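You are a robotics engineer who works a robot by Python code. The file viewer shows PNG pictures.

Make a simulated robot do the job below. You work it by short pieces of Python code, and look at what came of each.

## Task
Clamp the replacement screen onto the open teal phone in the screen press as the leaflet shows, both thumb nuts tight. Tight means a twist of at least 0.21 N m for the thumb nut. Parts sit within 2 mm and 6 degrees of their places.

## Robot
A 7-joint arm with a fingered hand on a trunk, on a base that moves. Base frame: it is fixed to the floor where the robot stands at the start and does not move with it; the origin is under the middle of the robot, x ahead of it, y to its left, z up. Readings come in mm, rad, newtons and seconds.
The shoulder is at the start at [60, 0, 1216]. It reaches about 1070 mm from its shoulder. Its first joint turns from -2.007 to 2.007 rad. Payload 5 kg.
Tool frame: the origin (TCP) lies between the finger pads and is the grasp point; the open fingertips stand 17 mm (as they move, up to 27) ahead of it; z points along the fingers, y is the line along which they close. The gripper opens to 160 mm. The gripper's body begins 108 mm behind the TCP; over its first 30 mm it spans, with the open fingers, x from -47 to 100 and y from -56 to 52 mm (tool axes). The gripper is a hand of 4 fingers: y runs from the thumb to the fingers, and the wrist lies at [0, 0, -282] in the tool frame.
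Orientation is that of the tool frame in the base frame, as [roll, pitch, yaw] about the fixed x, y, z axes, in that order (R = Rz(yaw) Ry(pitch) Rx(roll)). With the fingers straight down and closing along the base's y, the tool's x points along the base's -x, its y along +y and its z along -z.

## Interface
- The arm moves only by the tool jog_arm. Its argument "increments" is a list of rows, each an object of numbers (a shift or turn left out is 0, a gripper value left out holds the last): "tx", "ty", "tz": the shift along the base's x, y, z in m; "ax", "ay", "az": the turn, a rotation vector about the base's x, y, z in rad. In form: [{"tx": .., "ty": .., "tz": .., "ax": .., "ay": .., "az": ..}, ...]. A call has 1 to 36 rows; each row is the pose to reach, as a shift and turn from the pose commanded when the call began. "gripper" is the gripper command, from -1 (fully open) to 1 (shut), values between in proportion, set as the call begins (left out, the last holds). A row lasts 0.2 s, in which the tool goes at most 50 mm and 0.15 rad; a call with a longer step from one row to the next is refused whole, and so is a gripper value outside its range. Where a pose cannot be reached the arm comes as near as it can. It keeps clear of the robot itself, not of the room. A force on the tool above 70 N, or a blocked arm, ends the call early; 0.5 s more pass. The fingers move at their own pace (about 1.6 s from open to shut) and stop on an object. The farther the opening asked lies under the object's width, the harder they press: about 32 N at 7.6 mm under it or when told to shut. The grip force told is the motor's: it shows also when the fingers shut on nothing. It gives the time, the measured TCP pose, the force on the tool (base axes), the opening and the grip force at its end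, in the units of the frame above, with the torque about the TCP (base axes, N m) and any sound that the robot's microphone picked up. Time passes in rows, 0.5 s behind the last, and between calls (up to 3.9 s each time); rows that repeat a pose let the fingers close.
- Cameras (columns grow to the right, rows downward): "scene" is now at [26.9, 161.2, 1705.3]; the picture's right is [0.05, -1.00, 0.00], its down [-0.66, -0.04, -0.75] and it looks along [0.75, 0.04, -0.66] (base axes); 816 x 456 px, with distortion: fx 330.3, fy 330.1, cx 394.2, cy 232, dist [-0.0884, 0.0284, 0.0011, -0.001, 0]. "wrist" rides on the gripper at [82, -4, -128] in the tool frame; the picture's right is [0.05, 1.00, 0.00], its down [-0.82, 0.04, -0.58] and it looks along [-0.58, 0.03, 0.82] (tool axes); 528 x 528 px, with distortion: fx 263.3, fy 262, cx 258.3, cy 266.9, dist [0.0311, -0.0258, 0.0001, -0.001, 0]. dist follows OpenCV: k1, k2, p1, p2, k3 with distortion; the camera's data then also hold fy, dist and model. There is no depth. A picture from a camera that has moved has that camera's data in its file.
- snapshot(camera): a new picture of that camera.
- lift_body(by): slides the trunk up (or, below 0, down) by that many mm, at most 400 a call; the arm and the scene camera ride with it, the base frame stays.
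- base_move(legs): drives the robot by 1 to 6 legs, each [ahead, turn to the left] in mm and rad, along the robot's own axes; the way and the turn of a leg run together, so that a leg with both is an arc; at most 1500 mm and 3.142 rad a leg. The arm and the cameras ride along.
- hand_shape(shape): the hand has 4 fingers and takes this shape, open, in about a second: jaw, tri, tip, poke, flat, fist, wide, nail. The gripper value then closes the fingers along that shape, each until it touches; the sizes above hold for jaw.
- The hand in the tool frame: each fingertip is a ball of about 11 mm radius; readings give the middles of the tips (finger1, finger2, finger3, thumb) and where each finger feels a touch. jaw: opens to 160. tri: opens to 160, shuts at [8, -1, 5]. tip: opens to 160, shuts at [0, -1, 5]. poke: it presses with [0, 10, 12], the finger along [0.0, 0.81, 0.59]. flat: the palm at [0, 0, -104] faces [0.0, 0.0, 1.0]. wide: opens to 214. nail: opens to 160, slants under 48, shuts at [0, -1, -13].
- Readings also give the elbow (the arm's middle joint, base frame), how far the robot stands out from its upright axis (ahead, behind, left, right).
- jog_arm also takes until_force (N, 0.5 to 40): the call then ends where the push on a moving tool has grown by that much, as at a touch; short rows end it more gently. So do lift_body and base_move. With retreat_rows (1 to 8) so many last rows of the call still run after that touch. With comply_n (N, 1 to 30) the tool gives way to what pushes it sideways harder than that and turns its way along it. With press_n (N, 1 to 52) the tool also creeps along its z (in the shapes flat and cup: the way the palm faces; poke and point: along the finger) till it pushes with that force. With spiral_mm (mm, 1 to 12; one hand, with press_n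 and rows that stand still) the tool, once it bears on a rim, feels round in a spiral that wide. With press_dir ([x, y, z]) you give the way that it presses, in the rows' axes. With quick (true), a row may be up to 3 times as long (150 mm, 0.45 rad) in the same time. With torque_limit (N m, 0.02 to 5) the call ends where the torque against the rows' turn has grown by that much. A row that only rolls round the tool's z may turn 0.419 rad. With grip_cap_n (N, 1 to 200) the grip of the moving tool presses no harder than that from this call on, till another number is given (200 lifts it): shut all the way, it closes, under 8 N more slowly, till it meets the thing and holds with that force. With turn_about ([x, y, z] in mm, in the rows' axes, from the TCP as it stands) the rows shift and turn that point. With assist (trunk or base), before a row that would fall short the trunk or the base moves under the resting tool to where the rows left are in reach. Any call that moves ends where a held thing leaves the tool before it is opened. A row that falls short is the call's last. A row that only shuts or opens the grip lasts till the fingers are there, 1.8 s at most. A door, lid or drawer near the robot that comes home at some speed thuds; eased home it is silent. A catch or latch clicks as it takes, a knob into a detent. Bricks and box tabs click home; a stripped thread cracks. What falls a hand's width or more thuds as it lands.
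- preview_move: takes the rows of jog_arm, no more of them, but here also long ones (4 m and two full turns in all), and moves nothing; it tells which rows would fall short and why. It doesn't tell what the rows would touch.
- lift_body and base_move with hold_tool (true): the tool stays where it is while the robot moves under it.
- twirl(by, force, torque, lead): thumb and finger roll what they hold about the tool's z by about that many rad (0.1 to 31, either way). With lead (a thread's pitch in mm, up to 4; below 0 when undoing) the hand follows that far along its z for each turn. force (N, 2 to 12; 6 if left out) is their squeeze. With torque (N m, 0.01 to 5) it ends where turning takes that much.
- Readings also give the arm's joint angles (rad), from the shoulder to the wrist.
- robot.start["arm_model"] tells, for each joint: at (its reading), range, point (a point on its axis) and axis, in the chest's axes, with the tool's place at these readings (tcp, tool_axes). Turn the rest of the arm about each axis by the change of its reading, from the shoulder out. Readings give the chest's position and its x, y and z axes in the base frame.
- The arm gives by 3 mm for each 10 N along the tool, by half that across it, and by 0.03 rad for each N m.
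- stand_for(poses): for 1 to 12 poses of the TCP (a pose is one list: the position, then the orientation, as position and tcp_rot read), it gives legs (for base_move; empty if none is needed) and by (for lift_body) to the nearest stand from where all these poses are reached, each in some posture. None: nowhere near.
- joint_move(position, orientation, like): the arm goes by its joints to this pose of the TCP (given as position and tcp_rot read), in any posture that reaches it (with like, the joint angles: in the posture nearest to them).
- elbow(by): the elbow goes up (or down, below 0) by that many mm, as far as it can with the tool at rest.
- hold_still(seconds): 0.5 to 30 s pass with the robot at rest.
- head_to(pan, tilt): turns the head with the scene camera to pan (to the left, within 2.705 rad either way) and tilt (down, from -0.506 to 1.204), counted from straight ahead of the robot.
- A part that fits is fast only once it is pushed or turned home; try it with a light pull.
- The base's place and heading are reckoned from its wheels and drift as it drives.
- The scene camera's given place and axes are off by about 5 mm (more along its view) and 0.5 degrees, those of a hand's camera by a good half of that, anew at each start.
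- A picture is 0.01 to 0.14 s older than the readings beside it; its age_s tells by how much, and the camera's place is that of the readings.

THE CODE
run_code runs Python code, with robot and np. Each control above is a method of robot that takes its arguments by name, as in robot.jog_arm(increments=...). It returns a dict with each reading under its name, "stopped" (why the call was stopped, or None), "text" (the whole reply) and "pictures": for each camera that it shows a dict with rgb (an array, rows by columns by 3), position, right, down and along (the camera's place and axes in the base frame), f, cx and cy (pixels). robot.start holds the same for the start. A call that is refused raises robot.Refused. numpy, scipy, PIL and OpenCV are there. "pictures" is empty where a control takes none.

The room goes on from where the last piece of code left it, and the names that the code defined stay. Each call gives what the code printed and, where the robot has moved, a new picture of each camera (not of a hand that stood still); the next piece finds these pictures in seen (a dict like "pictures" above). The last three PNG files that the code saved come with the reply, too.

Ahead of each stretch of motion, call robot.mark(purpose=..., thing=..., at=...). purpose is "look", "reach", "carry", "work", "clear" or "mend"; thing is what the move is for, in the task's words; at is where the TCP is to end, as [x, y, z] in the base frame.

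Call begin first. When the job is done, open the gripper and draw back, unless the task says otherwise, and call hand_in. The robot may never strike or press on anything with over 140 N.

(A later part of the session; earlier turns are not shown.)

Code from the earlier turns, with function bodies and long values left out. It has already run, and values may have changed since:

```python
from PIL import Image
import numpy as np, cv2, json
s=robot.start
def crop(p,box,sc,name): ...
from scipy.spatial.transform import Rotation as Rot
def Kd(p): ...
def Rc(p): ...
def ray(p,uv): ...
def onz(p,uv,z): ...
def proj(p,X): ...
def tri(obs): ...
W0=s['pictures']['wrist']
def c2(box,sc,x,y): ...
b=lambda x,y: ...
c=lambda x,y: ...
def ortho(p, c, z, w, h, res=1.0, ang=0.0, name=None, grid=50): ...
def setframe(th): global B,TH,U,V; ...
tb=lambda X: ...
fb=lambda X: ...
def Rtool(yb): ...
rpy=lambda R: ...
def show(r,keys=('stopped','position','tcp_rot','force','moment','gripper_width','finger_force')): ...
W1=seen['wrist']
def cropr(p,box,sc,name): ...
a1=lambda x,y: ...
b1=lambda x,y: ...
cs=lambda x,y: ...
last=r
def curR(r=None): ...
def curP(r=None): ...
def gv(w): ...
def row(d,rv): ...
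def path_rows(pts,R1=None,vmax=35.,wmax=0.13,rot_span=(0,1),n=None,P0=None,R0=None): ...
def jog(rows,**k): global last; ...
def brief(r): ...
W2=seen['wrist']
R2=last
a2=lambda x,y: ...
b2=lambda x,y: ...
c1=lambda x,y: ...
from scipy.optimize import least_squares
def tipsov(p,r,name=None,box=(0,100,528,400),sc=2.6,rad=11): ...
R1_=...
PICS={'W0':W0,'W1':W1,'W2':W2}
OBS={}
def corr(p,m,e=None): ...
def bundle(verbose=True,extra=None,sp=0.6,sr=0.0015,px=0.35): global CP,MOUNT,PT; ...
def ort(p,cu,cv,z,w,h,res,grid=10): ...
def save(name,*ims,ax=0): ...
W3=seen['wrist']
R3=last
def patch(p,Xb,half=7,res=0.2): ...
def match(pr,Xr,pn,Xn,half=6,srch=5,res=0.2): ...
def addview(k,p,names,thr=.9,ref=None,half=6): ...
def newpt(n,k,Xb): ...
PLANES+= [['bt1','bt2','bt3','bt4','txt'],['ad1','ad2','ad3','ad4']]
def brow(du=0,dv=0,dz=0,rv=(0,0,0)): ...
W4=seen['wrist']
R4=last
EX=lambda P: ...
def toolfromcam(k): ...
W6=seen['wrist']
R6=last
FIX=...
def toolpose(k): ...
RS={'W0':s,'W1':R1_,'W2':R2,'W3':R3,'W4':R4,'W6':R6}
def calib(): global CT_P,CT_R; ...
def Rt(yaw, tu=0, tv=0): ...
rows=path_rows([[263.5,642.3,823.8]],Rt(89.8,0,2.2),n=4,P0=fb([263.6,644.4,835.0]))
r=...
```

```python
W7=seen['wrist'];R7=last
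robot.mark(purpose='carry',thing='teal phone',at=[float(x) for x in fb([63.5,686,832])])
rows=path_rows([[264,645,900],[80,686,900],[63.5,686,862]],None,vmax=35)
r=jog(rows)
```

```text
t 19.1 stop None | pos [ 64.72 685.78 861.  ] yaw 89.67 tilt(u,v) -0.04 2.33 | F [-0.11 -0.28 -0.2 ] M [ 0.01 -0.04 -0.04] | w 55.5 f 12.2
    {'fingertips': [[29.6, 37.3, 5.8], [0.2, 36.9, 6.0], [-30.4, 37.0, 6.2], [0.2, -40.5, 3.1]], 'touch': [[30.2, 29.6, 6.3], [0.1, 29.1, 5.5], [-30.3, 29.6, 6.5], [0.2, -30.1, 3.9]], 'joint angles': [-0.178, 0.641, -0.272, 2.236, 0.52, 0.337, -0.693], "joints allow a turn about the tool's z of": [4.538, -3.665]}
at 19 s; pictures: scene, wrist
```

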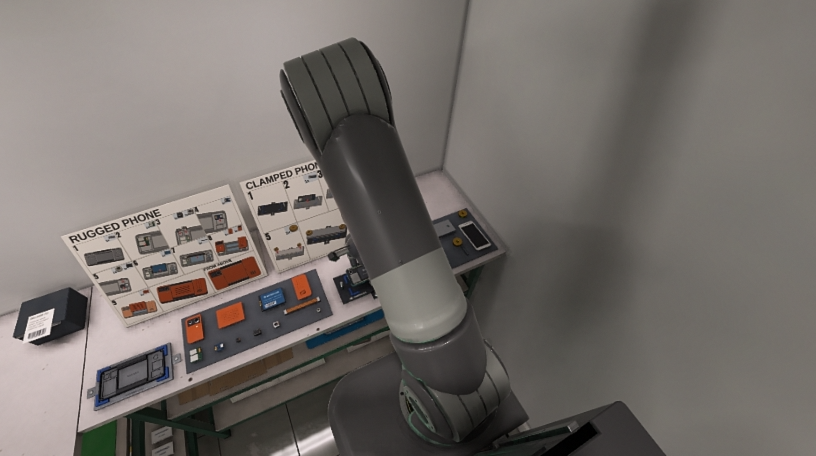

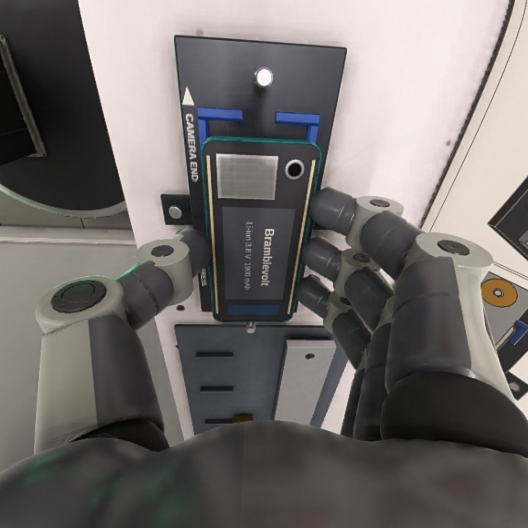

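```python
W8=seen['wrist'];R8=last
RAW={'W0':W0,'W1':W1,'W2':W2,'W3':W3,'W4':W4,'W6':W6,'W7':W7,'W8':W8};RS.update(W7=R7,W8=R8)
NP=np.mean([curR(RS[k]).T@(RAW[k]['position']-curP(RS[k])) for k in RAW],0)
M=np.mean([Rc(RAW[k])@curR(RS[k]) for k in RAW],0);u_,_,v_=np.linalg.svd(M);NR=u_@v_
def pic(w,r):
    q=dict(w);q['position']=.75*(curP(r)+curR(r)@NP)+.25*np.array(w['position']);M=.6*NR@curR(r).T+.4*Rc(w)
    q['right'],q['down'],q['along']=M;return q
def reg(k,w,r):
    RAW[k]=w;RS[k]=r;PICS[k]=pic(w,r);CP[k]=corr(PICS[k],MOUNT)
for k in list(PICS): PICS[k]=pic(RAW[k],RS[k])
bundle(False,sp=.5,sr=.0015,px=.3,extra=EX)
reg('W7',W7,R7);reg('W8',W8,R8)
addview('W7',PICS['W7'],FIX,thr=.93,half=5)
save('a.png',ort(CP['W8'],64,685,812,220,130,1/6))
save('b.png',ort(CP['W1'],64,685,812,220,130,1/6))
crop(W8,(160,25,360,160),6.5,'c.png')
```

```text
cost 41.241552131830424 199 mount [ 0.69  0.37 -5.59] [0.17 0.06 0.12] +- [0.73 0.79 0.99] [0.08 0.18 0.24]
W7 [('stain', 1.0, [0.6, -0.3]), ('matFL', 1.0, [0.5, -0.5]), ('matFR', 0.99, [0.1, -0.3]), ('matBR', 'x', 0.69), ('plFL', 0.98, [0.5, -0.7]), ('plFR', 'x', 0), ('holeL', 0.97, [0.5, -0.5]), ('holeR', 'x', 0), ('nutA', 0.98, [0.1, -0.4]), ('nutB', 'x', 0.37), ('d_nr', 0.99, [0.1, -0.5]), ('d_nl', 0.99, [0.1, -0.4]), ('d_fr', 0.99, [-0.1, -0.3]), ('d_fl', 0.99, [0.3, -0.2]), ('prFR', 0.97, [0.6, -0.6]), ('prBR', 0.99, [0.5, -0.6])]
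at 19 s; pictures: a.png, b.png, c.png
```

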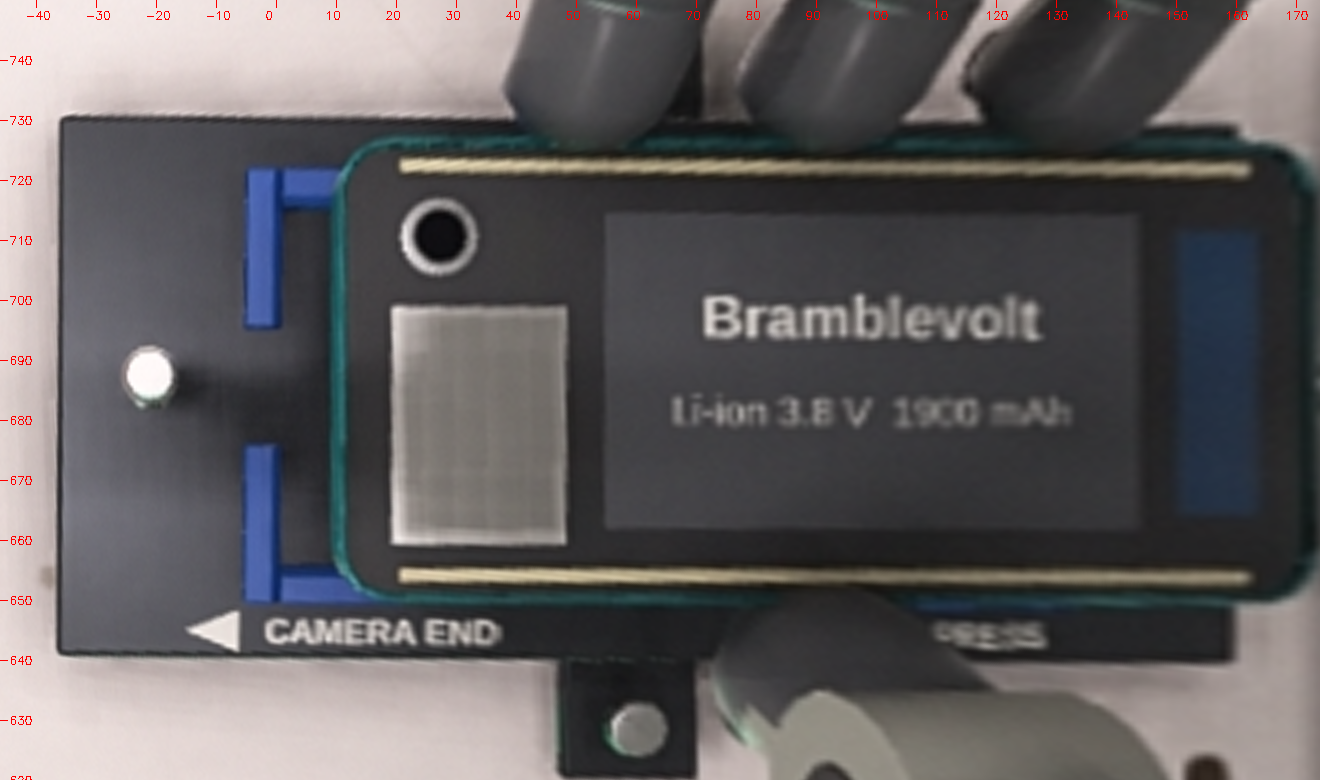

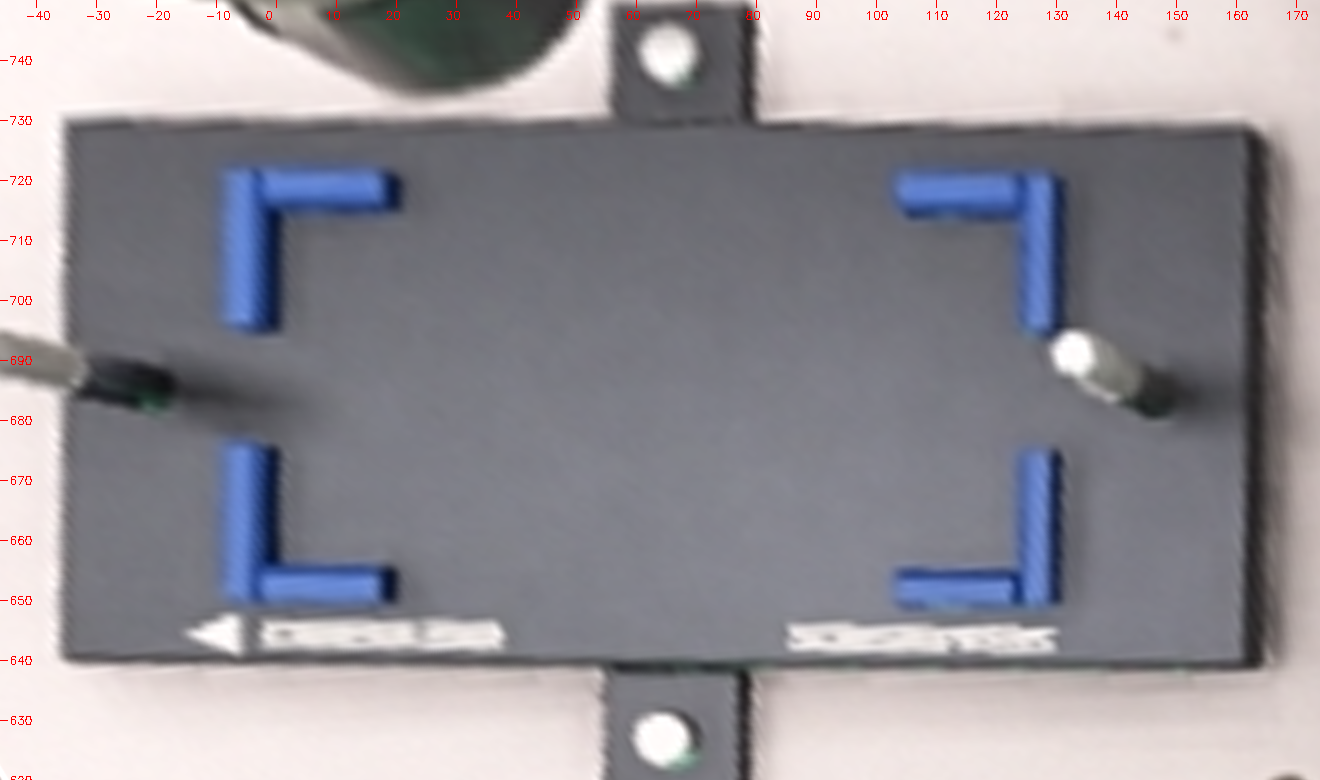

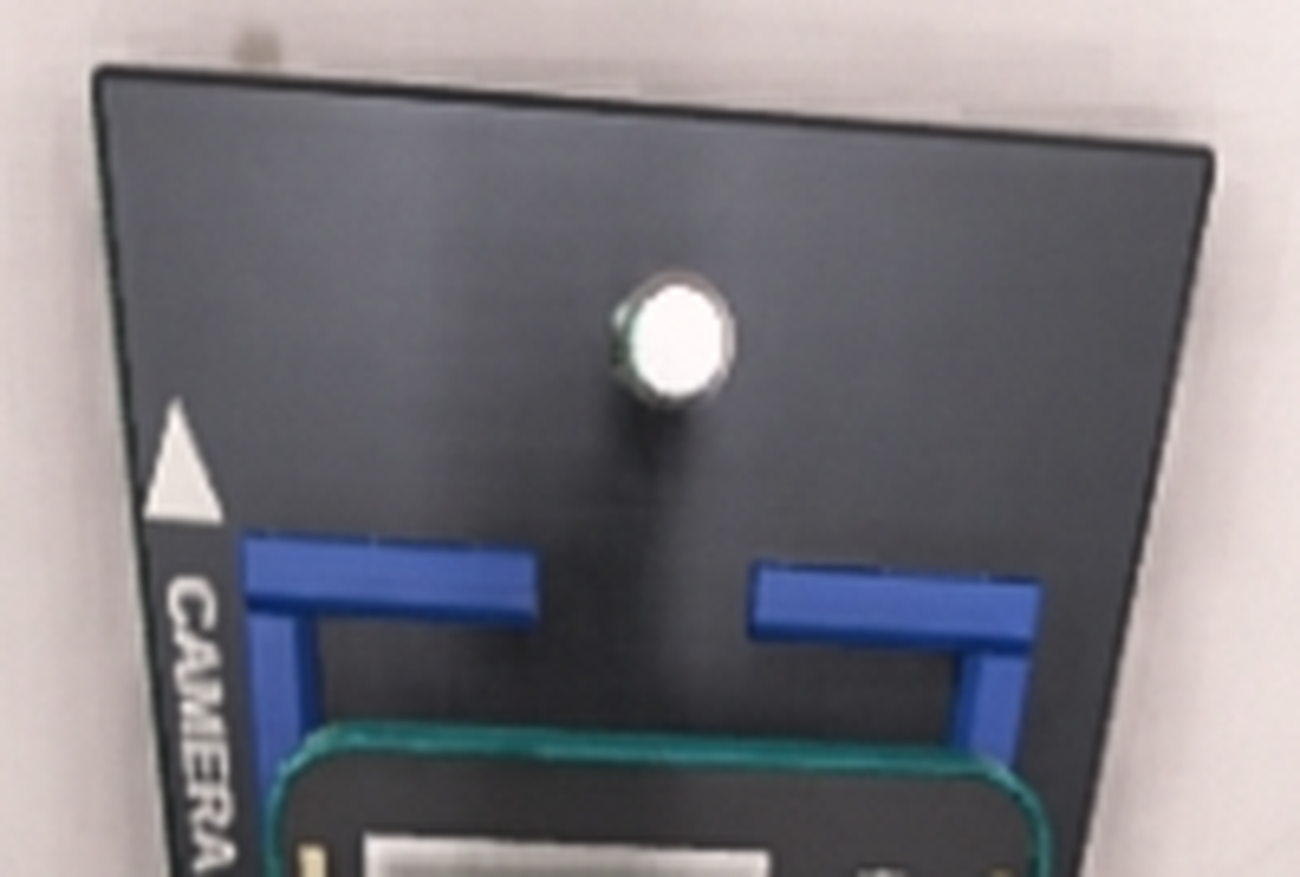

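```python
def opx(k,cu,cv,z,w,h,sc,x,y): return tuple(proj(CP[k],fb([cu+(x-int(w*sc)/2)/sc,cv-(y-int(h*sc)/2)/sc,z]))[0])
o8=lambda x,y:opx('W8',64,685,812,220,130,6,x,y);o1=lambda x,y:opx('W1',64,685,812,220,130,6,x,y)
OBS['prFL']={'W8':o8(58,654),'W1':o1(62,660)};OBS['prBL']={'W8':o8(59,116),'W1':o1(64,120)}
OBS['arrow']={'W8':o8(221.5,631.5),'W1':o1(222,635)}
OBS['studL']={'W8':o8(149,375),'W1':c1(97,320)}
OBS['boltF']={'W8':o8(638,729),'W1':o1(662,739)}
OBS['gFL']={'W8':o8(245,602),'W1':o1(221,602)};OBS['gBL']={'W8':o8(247,169),'W1':o1(221,169)}
OBS['prFR']['W8']=o8(1234,661)
OBS['stain']['W8']=o8(1207,775)
PLANES[3]=['prFR','prBR','prFL','prBL','arrow'];PLANES+=[['studL','studR'],['gFL','gBL']]
bundle(False,sp=.5,sr=.0015,px=.3,extra=EX)
addview('W8',PICS['W8'],['stain','matFL','holeL','plFL','plBL'],thr=.9,half=5)
bundle(False,sp=.5,sr=.0015,px=.3,extra=EX);calib()
for n in ['prFL','prBL','prFR','prBR','arrow','studL','studR','boltF','gFL','gBL']:print(n,PT[n],[round(float(np.linalg.norm(proj(CP[k],fb(PT[n]))[0]-uv)),1) for k,uv in OBS[n].items()])
print('centre',np.mean([PT[n] for n in ['prFL','prBL','prFR','prBR']],0),(PT['studL']+PT['studR'])/2)
PH=['cam','ad1','ad2','ad3','ad4','txt','bt1','bt2','bt3','bt4','sh1','sh2']
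PHC=np.mean([PT[n] for n in ['ad1','ad2','ad3','ad4']],0)
PHM={n:PT[n].copy() for n in PH}
def fitrigid(k,model,C,refk,guess,half=4,flat=False,thr=.85):
    obs={};q=CP[k]
    for n,X in model.items():
        Y,sc=match(CP[refk],X,q,X-C+guess,half,srch=4)
        if sc>thr: obs[n]=proj(q,fb(Y))[0]
    Xm=np.array([model[n]-C for n in obs]);uv=np.array(list(obs.values()))
    def f(x): return np.r_[((proj(q,fb(Rot.from_rotvec(x[3:]).apply(Xm)+x[:3]))-uv)/.2).ravel(),x[3:5]/(1e-5 if flat else .1)]
    o=least_squares(f,np.r_[guess,0,0,0],loss='soft_l1');x=o.x
    print(k,'n',len(obs),'centre',x[:3],'rot',np.degrees(x[3:]),'rms px',np.sqrt(np.mean(o.fun**2))*.2);return x
print('phone model centre',PHC,'yaw',np.degrees(np.arctan2(*(PT['ad3']+PT['ad4']-PT['ad1']-PT['ad2'])[[1,0]])))
x7=fitrigid('W7',PHM,PHC,'W4',np.array([263.5,643,819.]));print(toolpose('W7')[0])
x8=fitrigid('W8',PHM,PHC,'W4',np.array([64.2,685.3,856.]));print(toolpose('W8')[0])
```

```text
cost 47.185770715520164 241 mount [ 1.09  0.38 -5.84] [0.2  0.17 0.07] +- [0.61 0.75 0.88] [0.07 0.11 0.14]
W8 [('stain', 0.99, [-0.2, -0.3]), ('matFL', 0.98, [-2.8, 0.3]), ('holeL', 0.9, [0.7, 0.1]), ('plFL', 'x', 0), ('plBL', 'x', 0)]
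cost 54.073044652434646 245 mount [ 1.05  1.23 -6.52] [0.13 0.15 0.11] +- [0.61 0.73 0.88] [0.07 0.11 0.14]
prFL [-36.09 640.44 812.31] [0.0, 0.1]
prBL [-35.89 730.71 812.29] [0.1, 0.3]
prFR [161.37 639.13 812.31] [0.5, 0.5, 0.1, 0.0, 0.1, 0.3, 0.1]
prBR [161.53 729.1  812.33] [0.5, 0.3, 0.1, 0.1, 0.1, 0.1]
arrow [ -8.71 644.28 812.37] [0.1, 0.4]
studL [-20.59 685.38 848.7 ] [0.0, 0.1]
studR [146.62 684.48 848.69] [0.2, 0.1]
boltF [ 62.54 627.08 809.55] [0.0, 0.0]
gFL [ -5.18 649.96 817.91] [0.2, 0.4]
gBL [ -4.86 720.51 817.92] [0.1, 0.2]
centre [ 62.73 684.85 812.31] [ 63.02 684.93 848.69]
phone model centre [264.05 647.54 819.76] yaw -0.4995868647711148
W7 n 12 centre [264.07 643.21 819.81] rot [-0.37 -0.09  0.3 ] rms px 0.0722058524727274
[263.84 643.72 824.13]
W8 n 10 centre [ 65.16 685.37 856.63] rot [-0.32  0.05  0.31] rms px 0.05636900170222982
[ 64.92 685.93 861.08]
at 19 s; pictures: none, as the robot has not moved
```

```python
del OBS['matFL']['W8']
bundle(False,sp=.5,sr=.0015,px=.3,extra=EX);calib()
PHM={n:PT[n].copy() for n in PH};PHC=np.mean([PT[n] for n in ['ad1','ad2','ad3','ad4']],0)
x8=fitrigid('W8',PHM,PHC,'W4',np.array([64.8,685.3,856.]))
PC=(np.mean([PT[n] for n in ['prFL','prBL','prFR','prBR']],0)+(PT['studL']+PT['studR'])/2)/2;print(PC,PT['prFL'],PT['gFL'])
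d=PC[:2]-x8[:2];print(d)
zs=[-4,-9,-14,-19,-23,-26]+list(np.arange(-27,-35,-1.))
rows=[brow(d[0]*min(1,z/-14),d[1]*min(1,z/-14),z,(0,0,np.radians(-.17)*min(1,z/-14))) for z in zs]
r=jog(rows,until_force=2.0)
```

```text
cost 47.962164049037796 243 mount [ 1.1   0.42 -5.82] [0.19 0.17 0.08] +- [0.61 0.74 0.88] [0.07 0.11 0.14]
W8 n 10 centre [ 64.72 685.51 855.56] rot [-0.26  0.11  0.28] rms px 0.05963841244750117
[ 62.65 685.1  829.1 ] [-36.52 640.69 810.86] [ -5.56 650.19 816.49]
[-2.07 -0.41]
t 22.4 stop stopped in row 14: the force on the tool changed by as much as was asked; the commanded pose now lies on the row's line, as far along as the tool got | pos [ 59.62 684.96 829.9 ] yaw 89.78 tilt(u,v) -0.11 2.27 | F [-0.06 -0.41  0.5 ] M [-0.09 -0.02 -0.01] | w 55.5 f 11.8
    {'fingertips': [[29.6, 37.3, 5.8], [0.2, 36.9, 6.0], [-30.4, 37.0, 6.2], [0.2, -40.5, 3.1]], 'touch': [[30.0, 29.3, 5.7], [-0.7, 29.3, 6.2], [-30.2, 29.0, 5.8], [-0.6, -31.9, 5.7]], 'joint angles': [-0.119, 0.714, -0.197, 2.22, 0.574, 0.257, -0.703], "joints allow a turn about the tool's z of": [4.538, -3.84], 'stopped in row 14': "the force on the tool changed by as much as was asked; the commanded pose now lies on the row's line, as far along as the tool got"}
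at 22 s; pictures: scene, wrist
```

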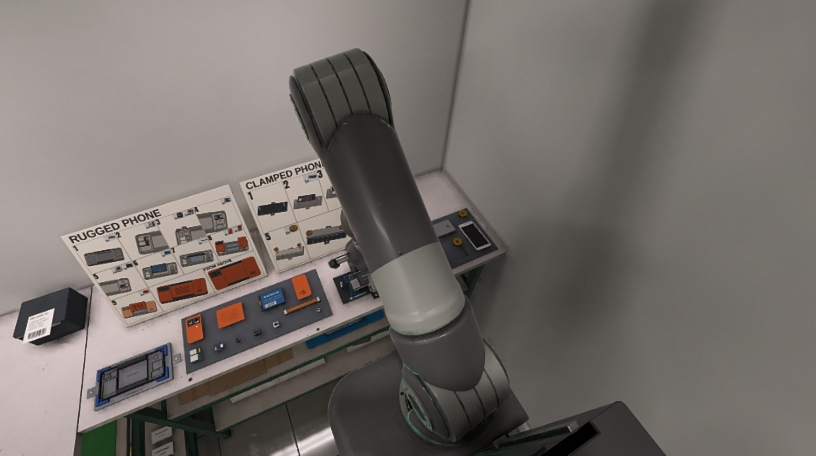

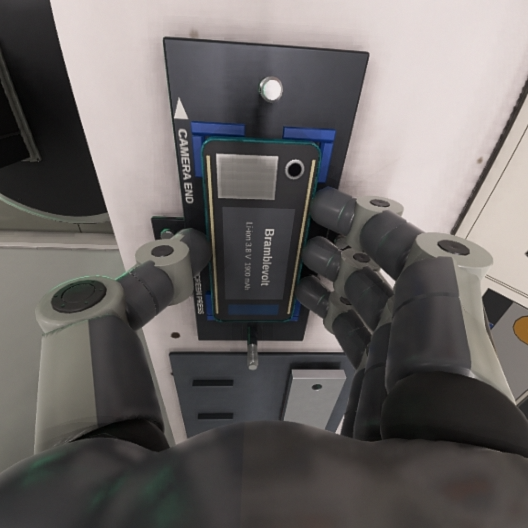

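```python
W9=seen['wrist'];R9=last;reg('W9',W9,R9)
newpt('ptxt','W8',[20,644.7,810.9]);newpt('ptxt2','W8',[5,644.7,810.9]);newpt('ptxt3','W8',[123,644,810.9])
PLANES[3]+=['ptxt','ptxt2']
PRS=['prFL','prBL','prFR','prBR','arrow','studL','gFL','gBL','ptxt','ptxt2','stain']
addview('W9',PICS['W9'],PRS,thr=.9,half=4,ref='W8')
del OBS['ptxt3']
bundle(False,sp=.5,sr=.0015,px=.3,extra=EX);calib()
def pressc():
    return (np.mean([PT[n] for n in ['prFL','prBL','prFR','prBR']],0)+(PT['studL']+PT['studR'])/2)/2
PHM={n:PT[n].copy() for n in PH};PHC=np.mean([PT[n] for n in ['ad1','ad2','ad3','ad4']],0)
x9=fitrigid('W9',PHM,PHC,'W4',np.array([60,684.6,825.]));print(pressc(),PT['prFL'],PT['gFL'],PT['gBL'],PT['studL'],PT['studR'],toolpose('W9')[0])
crop(W9,(165,60,365,360),4.5,'a.png')
```

```text
W9 [('prFL', 0.99, [-1.3, 0.2]), ('prBL', 0.99, [-1.2, 0.0]), ('prFR', 1.0, [-1.7, 0.3]), ('prBR', 0.99, [-2.9, -0.1]), ('arrow', 0.99, [-1.2, 0.1]), ('studL', 0.97, [-1.3, 0.0]), ('gFL', 0.99, [-1.5, 0.4]), ('gBL', 0.98, [-1.4, -0.0]), ('ptxt', 0.98, [-1.3, 0.2]), ('ptxt2', 0.98, [-1.2, 0.2]), ('stain', 0.99, [-1.5, 0.0])]
cost 53.22431960441956 265 mount [ 1.04  0.52 -6.11] [0.19 0.14 0.08] +- [0.59 0.74 0.86] [0.07 0.1  0.12]
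W9 n 12 centre [ 60.62 684.21 824.96] rot [-0.39  0.17  0.29] rms px 0.0791059924302688
[ 62.25 685.22 828.8 ] [-37.14 640.66 810.54] [ -6.17 650.32 816.11] [ -5.73 721.05 816.14] [-21.55 685.69 847.06] [146.31 684.73 847.06] [ 60.48 684.73 830.13]
at 22 s; pictures: a.png
```

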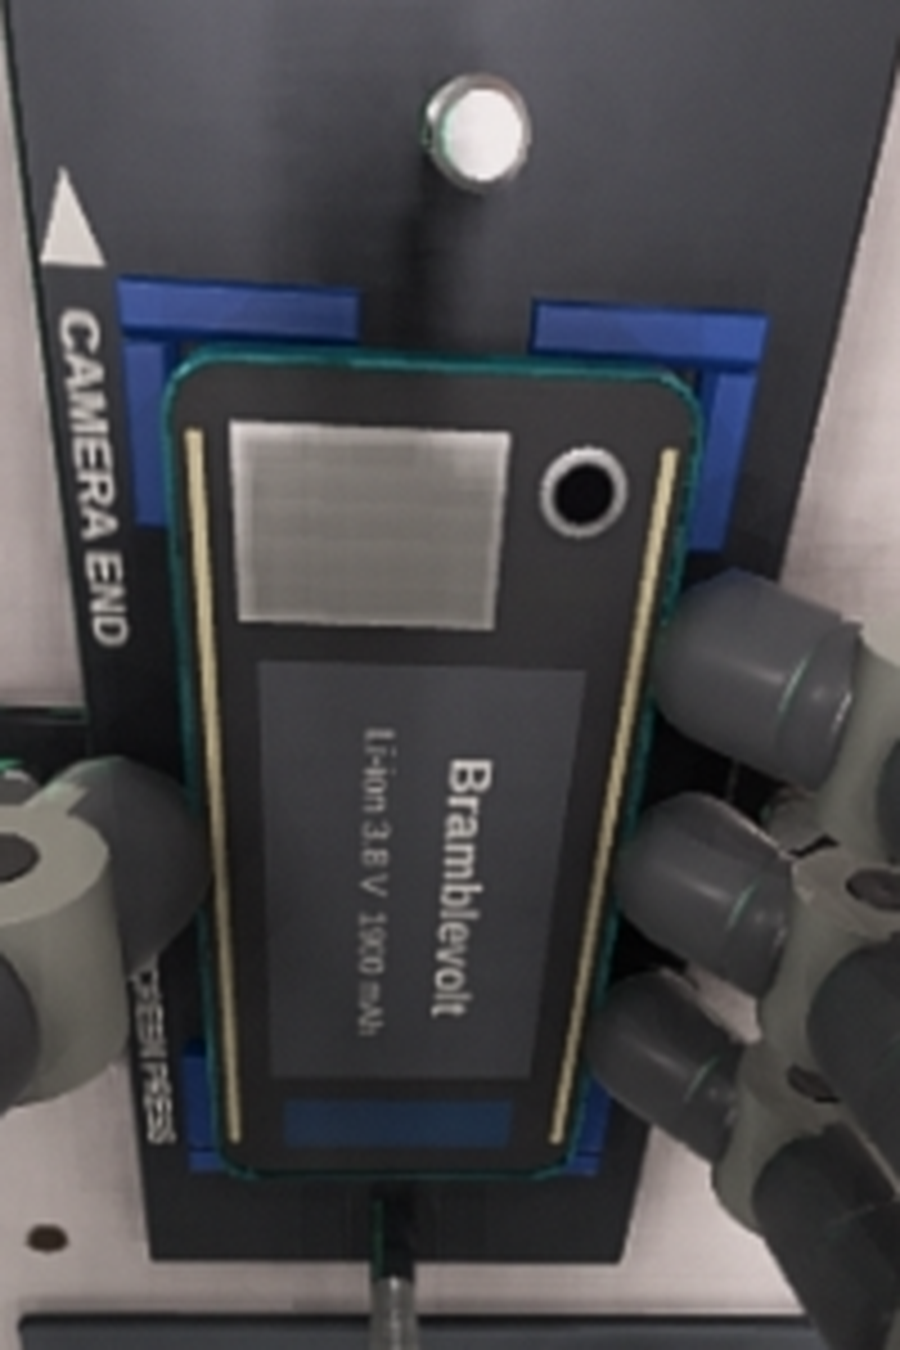

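```python
r=jog([brow(1.0,0.6,0.4),brow(1.9,1.1,0.2)])
```

```text
t 23.0 stop None | pos [ 62.26 685.07 828.4 ] yaw 89.67 tilt(u,v) -0.10 2.15 | F [-0.45 -0.03  0.1 ] M [-0.09  0.   -0.01] | w 55.5 f 12.3
    {'fingertips': [[29.6, 37.3, 5.8], [0.2, 36.9, 6.0], [-30.4, 37.0, 6.2], [0.2, -40.5, 3.1]], 'touch': [[30.1, 29.3, 6.1], [-0.2, 29.5, 5.7], [-31.0, 29.0, 6.2], [0.0, -31.8, 5.8]], 'joint angles': [-0.113, 0.714, -0.197, 2.217, 0.571, 0.258, -0.707], "joints allow a turn about the tool's z of": [4.538, -3.84]}
at 23 s; pictures: scene, wrist
```

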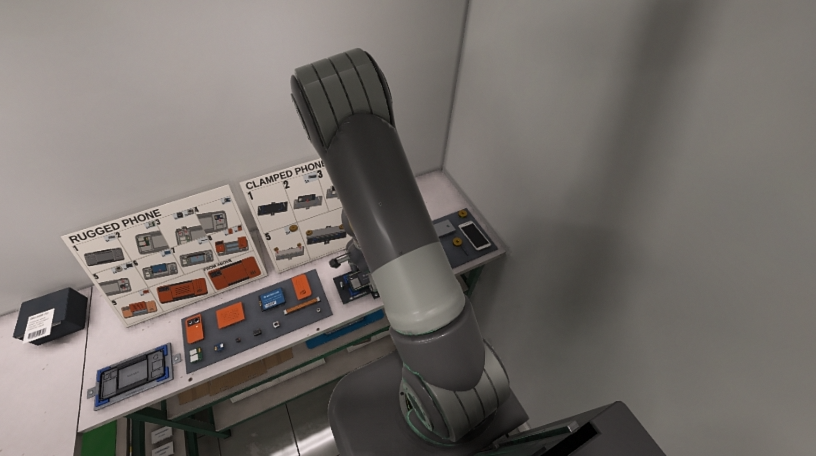

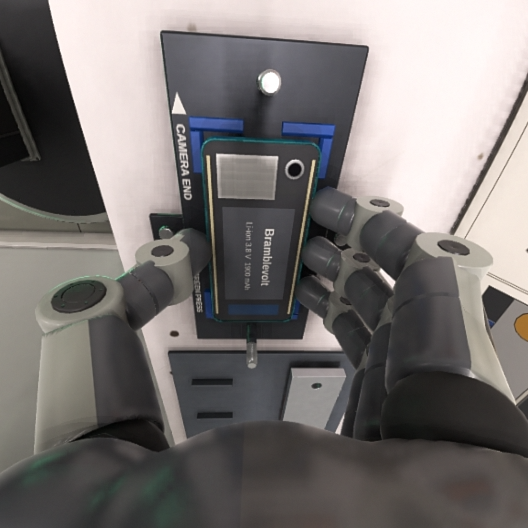

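```python
def locate(k,w,r,names,ref=None,half=4,thr=.9):
    # pose of one picture against the known fixed points
    reg(k,w,r);q=CP[k];obs={}
    for n in names:
        X=PT[n];uv=proj(q,fb(X))[0]
        if not(6<uv[0]<522 and 6<uv[1]<522):continue
        ks=[j for j in OBS[n] if j!=k];j=ref if ref in ks else min(ks,key=lambda j:np.linalg.norm(CP[j]['position']-q['position']))
        Xr=tb(onz(CP[j],OBS[n][j],X[2]));Y,sc=match(CP[j],Xr,q,X,half)
        if sc>thr: obs[n]=proj(q,fb(Y))[0]
    X=np.array([fb(PT[n]) for n in obs]);uv=np.array(list(obs.values()))
    f=lambda e:np.r_[((proj(corr(PICS[k],MOUNT,e),X)-uv)/.25).ravel(),e[:3]/.6,e[3:]/.0015]
    o=least_squares(f,np.zeros(6),loss='soft_l1',x_scale=[1,1,1,.003,.003,.003]);CP[k]=corr(PICS[k],MOUNT,o.x)
    del PICS[k],RS[k]
    print(k,list(obs),'shift',tb(o.x[:3]),'rms',round(np.sqrt(np.mean(o.fun[:-6]**2))*.25,2),'TCP',toolpose(k)[0],'read',tb(r['position']))
W10=seen['wrist'];locate('W10',W10,last,PRS,'W9')
x=fitrigid('W10',PHM,PHC,'W4',np.array([62,685,825.]));print(pressc())
```

```text
W10 ['prFL', 'prBL', 'prFR', 'prBR', 'arrow', 'studL', 'gFL', 'gBL', 'ptxt', 'ptxt2', 'stain'] shift [0.4  0.03 1.25] rms 0.15 TCP [ 62.59 685.45 830.08] read [ 62.26 685.07 828.4 ]
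W10 n 12 centre [ 62.72 684.92 824.91] rot [-0.39  0.18  0.26] rms px 0.06844089609617122
[ 62.25 685.22 828.8 ]
at 23 s; pictures: none, as the robot has not moved
```

```python
robot.mark(purpose='clear',thing='teal phone',at=[float(x) for x in fb([62.5,685,870])])
r=jog([brow(0,0,0)]*2+[brow(0,0,4),brow(0,0,14),brow(0,0,28),brow(0,0,38)],gripper=gv(70))
print(r['text'])
```

```text
t 25.4 stop None | pos [ 63.12 686.12 868.6 ] yaw 89.72 tilt(u,v) -0.16 2.33 | F [-0.15  0.17  1.1 ] M [-0.03  0.01  0.04] | w 69.2 f 0.1
    {'fingertips': [[30.0, 45.2, 5.3], [0.3, 45.4, 5.6], [-29.7, 44.3, 5.3], [-0.1, -47.1, 3.5]], 'joint angles': [-0.187, 0.62, -0.281, 2.244, 0.499, 0.349, -0.677], "joints allow a turn about the tool's z of": [4.538, -3.665]}
time_s: 25.4
position: [658.4, 203.1, 868.6]
tcp_rot: [3.101, -0.003, 1.957]
force: [0.1, 0.2, 1.1]
moment: [0.0, 0.03, 0.04]
gripper_width: 69.2
finger_force: 0.1
shape: jaw
fingertips: [[30.0, 45.2, 5.3], [0.3, 45.4, 5.6], [-29.7, 44.3, 5.3], [-0.1, -47.1, 3.5]]
joint angles: [-0.187, 0.62, -0.281, 2.244, 0.499, 0.349, -0.677]
elbow: [483.0, 199.1, 1508.5]
joints allow a turn about the tool's z of: [4.538, -3.665]
trunk travel left (down, up): [-825.0, 165.0]
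robot x, y, heading: [208.7, 42.6, 0.396]
stands out: [558.0, 302.0, 345.0, 345.0]
chest position: [208.8, 43.5, 1215.8]
chest axes: [[0.9211, 0.3892, 0.0], [-0.3892, 0.9211, -0.0001], [-0.0001, 0.0001, 1.0]]
head pan, tilt: [-0.449, 0.92]
at 25 s; pictures: scene, wrist
```

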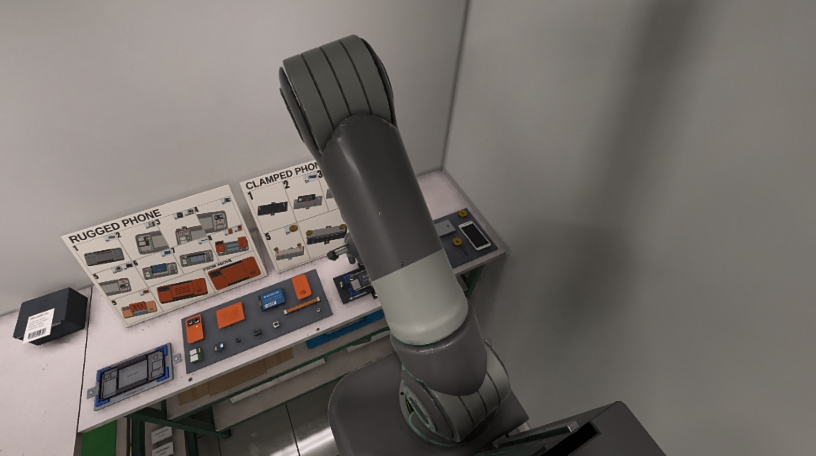

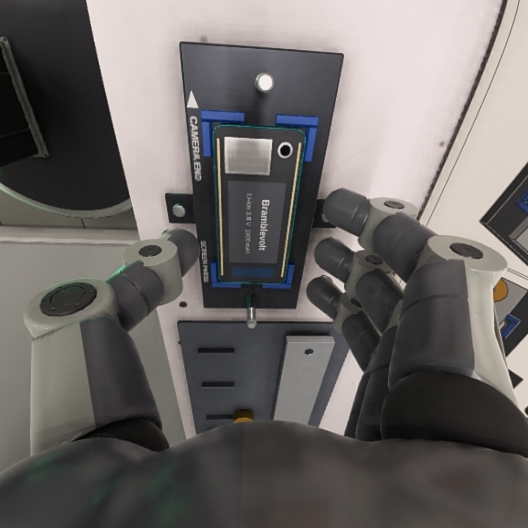

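```python
W11=seen['wrist'];R11=last;reg('W11',W11,R11)
addview('W11',PICS['W11'],PRS+['holeL'],thr=.9,half=4,ref='W8')
bundle(False,sp=.6,sr=.0015,px=.3,extra=EX);calib()
PHM={n:PT[n].copy() for n in PH};PHC=np.mean([PT[n] for n in ['ad1','ad2','ad3','ad4']],0)
x=fitrigid('W11',PHM,PHC,'W4',np.array([62.5,685,819.]));print(pressc(),PT['prFL'])
save('a.png',ort(CP['W11'],62,685,816,220,120,1/6))
crop(seen['scene'],(420,130,540,280),7,'b.png')
```

```text
W11 [('prFL', 1.0, [0.6, 0.8]), ('prBL', 1.0, [0.6, 1.0]), ('prFR', 1.0, [1.0, 0.9]), ('prBR', 0.99, [-0.0, 0.8]), ('arrow', 0.99, [0.6, 0.9]), ('studL', 0.98, [0.6, 0.9]), ('gFL', 0.99, [0.7, 0.8]), ('gBL', 0.97, [0.6, 1.0]), ('ptxt', 0.96, [0.6, 0.9]), ('ptxt2', 0.97, [0.6, 0.9]), ('stain', 0.99, [0.7, 0.5]), ('holeL', 0.97, [1.1, 1.0])]
cost 55.654261745509444 289 mount [ 1.06  0.54 -6.01] [0.19 0.16 0.02] +- [0.65 0.76 0.9 ] [0.07 0.1  0.12]
W11 n 12 centre [ 62.83 685.35 817.12] rot [ 0.01  0.04 -0.04] rms px 0.10398219036062656
[ 62.42 685.43 828.8 ] [-36.97 640.97 810.52]
at 25 s; pictures: a.png, b.png
```

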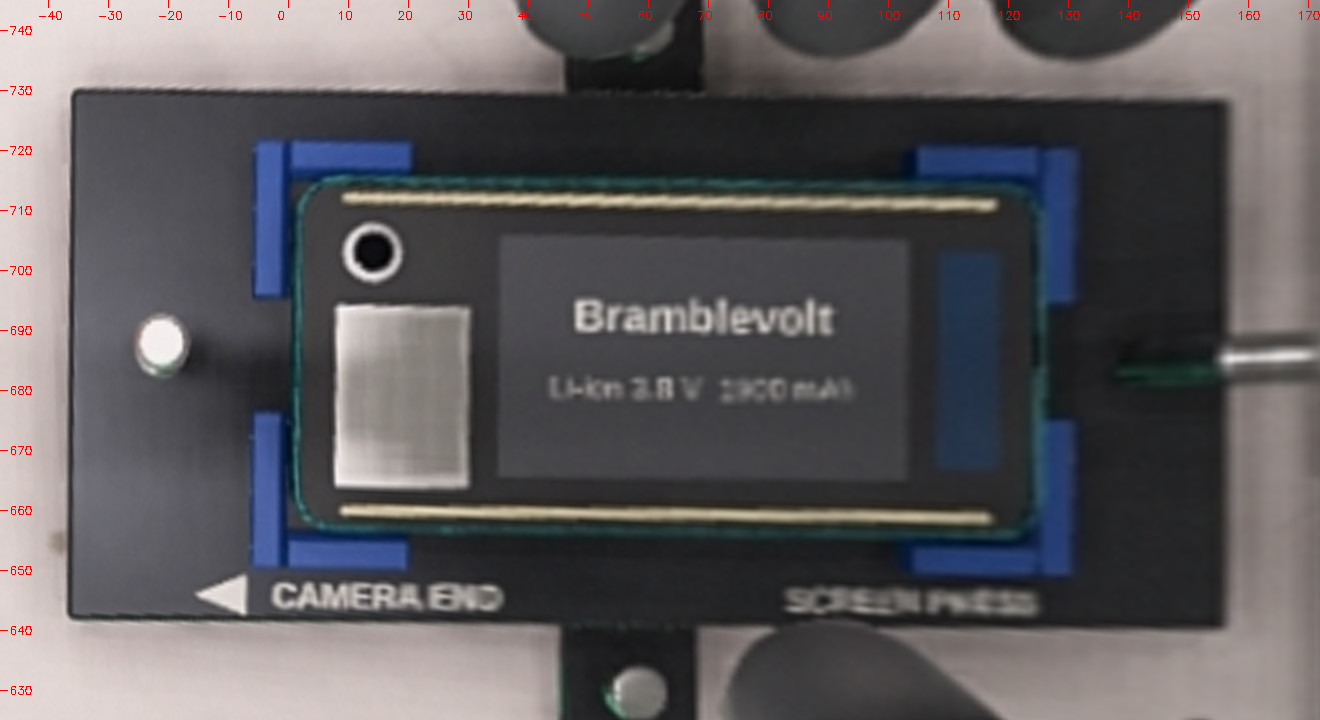

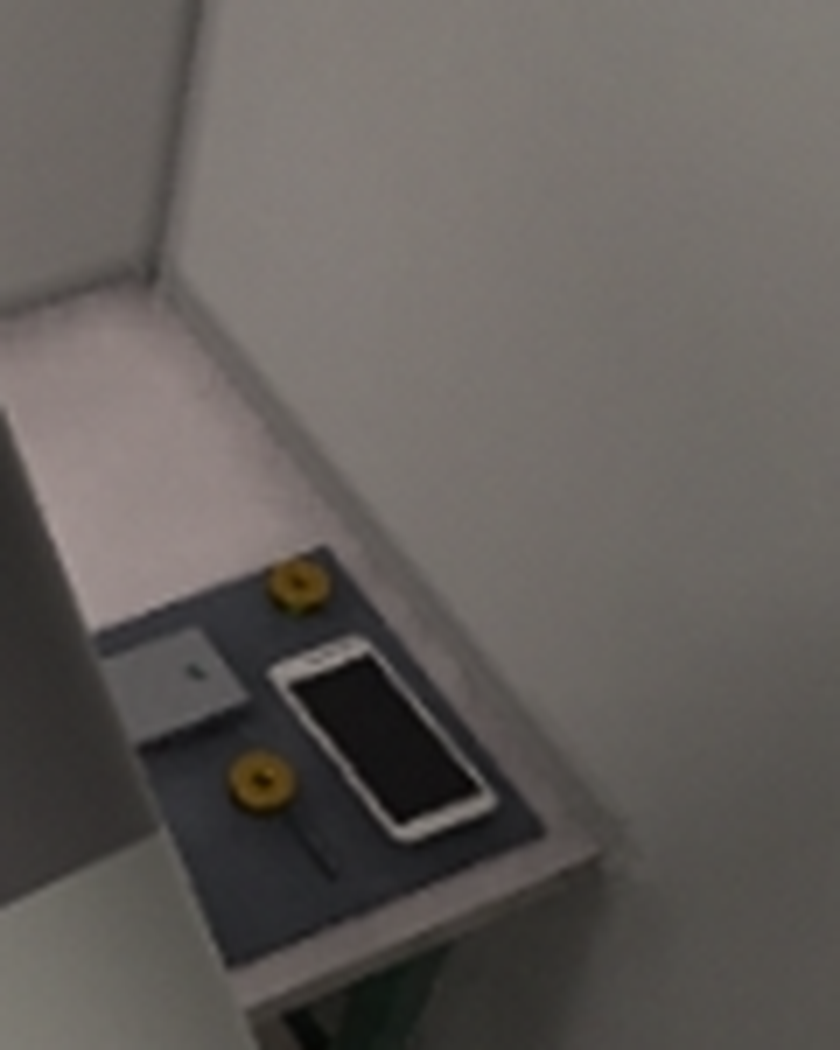

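```python
PHONE=x.copy()
def enh(p,box,sc,name):
    a=np.array(Image.fromarray(p['rgb']).crop(box)).astype(float);lo,hi=np.percentile(a,2),np.percentile(a,99.5)
    crop(np.clip((a-lo)/(hi-lo)*255,0,255).astype('u1'),(0,0,a.shape[1],a.shape[0]),sc,name)
enh(W0,(270,370,330,430),16,'a.png')
enh(W1,(90,270,170,350),12,'b.png')
crop(W7,(0,170,528,400),2.6,'c.png')
def intool(uv,xp):
    q=dict(W7);q['position']=CT_P;q['right'],q['down'],q['along']=CT_R
    o,v=ray(q,uv);return o+v*(xp-o[0])/v[0]
for n,uv,xp in [('DIP hub',(380,204),40),('DIP out',(404,208),40),('PIP hub',(452,247),41),('PIP out',(491,262),41),('th DIP',(162,249),11),('th DIP out',(135,255),11),('th PIP',(76,294),13),('th PIP out',(37,312),13)]: print(n,intool(uv,xp))
for uv in [(11.3,167.3),(95.2,171.4),(178.3,176.3)]:print('skirt foot',tb(onz(CP['W2'],uv,0)))
for xy in [(168,37),(438,790),(600,1250)]:print('skirt foot W0',tb(onz(CP['W0'],c2((170,0),7,*xy),0)))
for z in (60,80,100):print('skirt top',z,tb(onz(CP['W2'],(105,186),z)),tb(onz(CP['W0'],c2((170,0),7,392,830),z)))
print('table edge',tb(onz(CP['W1'],c2((0,0),4,146,114),803)),tb(onz(CP['W1'],c2((0,0),4,372,880),803)))
```

```text
DIP hub [ 40.    55.71 -12.89]
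DIP out [ 40.    65.42 -16.52]
PIP hub [ 41.    65.31 -52.82]
PIP out [ 41.    72.86 -61.41]
th DIP [ 11.   -49.59 -14.93]
th DIP out [ 11.   -60.71 -21.56]
th PIP [ 13.   -70.65 -53.47]
th PIP out [ 13.   -78.64 -63.64]
skirt foot [ 499.54 -284.23    0.  ]
skirt foot [501.77  35.5    0.  ]
skirt foot [504.66 354.27   0.  ]
skirt foot W0 [500.19  38.57   0.  ]
skirt foot W0 [501.05 356.82   0.  ]
skirt foot W0 [502.49 620.75   0.  ]
skirt top 60 [536.72  90.35  60.  ] [524.2  362.12  60.  ]
skirt top 80 [529.58 101.57  80.  ] [521.42 360.81  80.  ]
skirt top 100 [522.43 112.8  100.  ] [518.63 359.51 100.  ]
table edge [508.4  587.42 803.  ] [512.38 811.93 803.  ]
at 25 s; pictures: a.png, b.png, c.png
```

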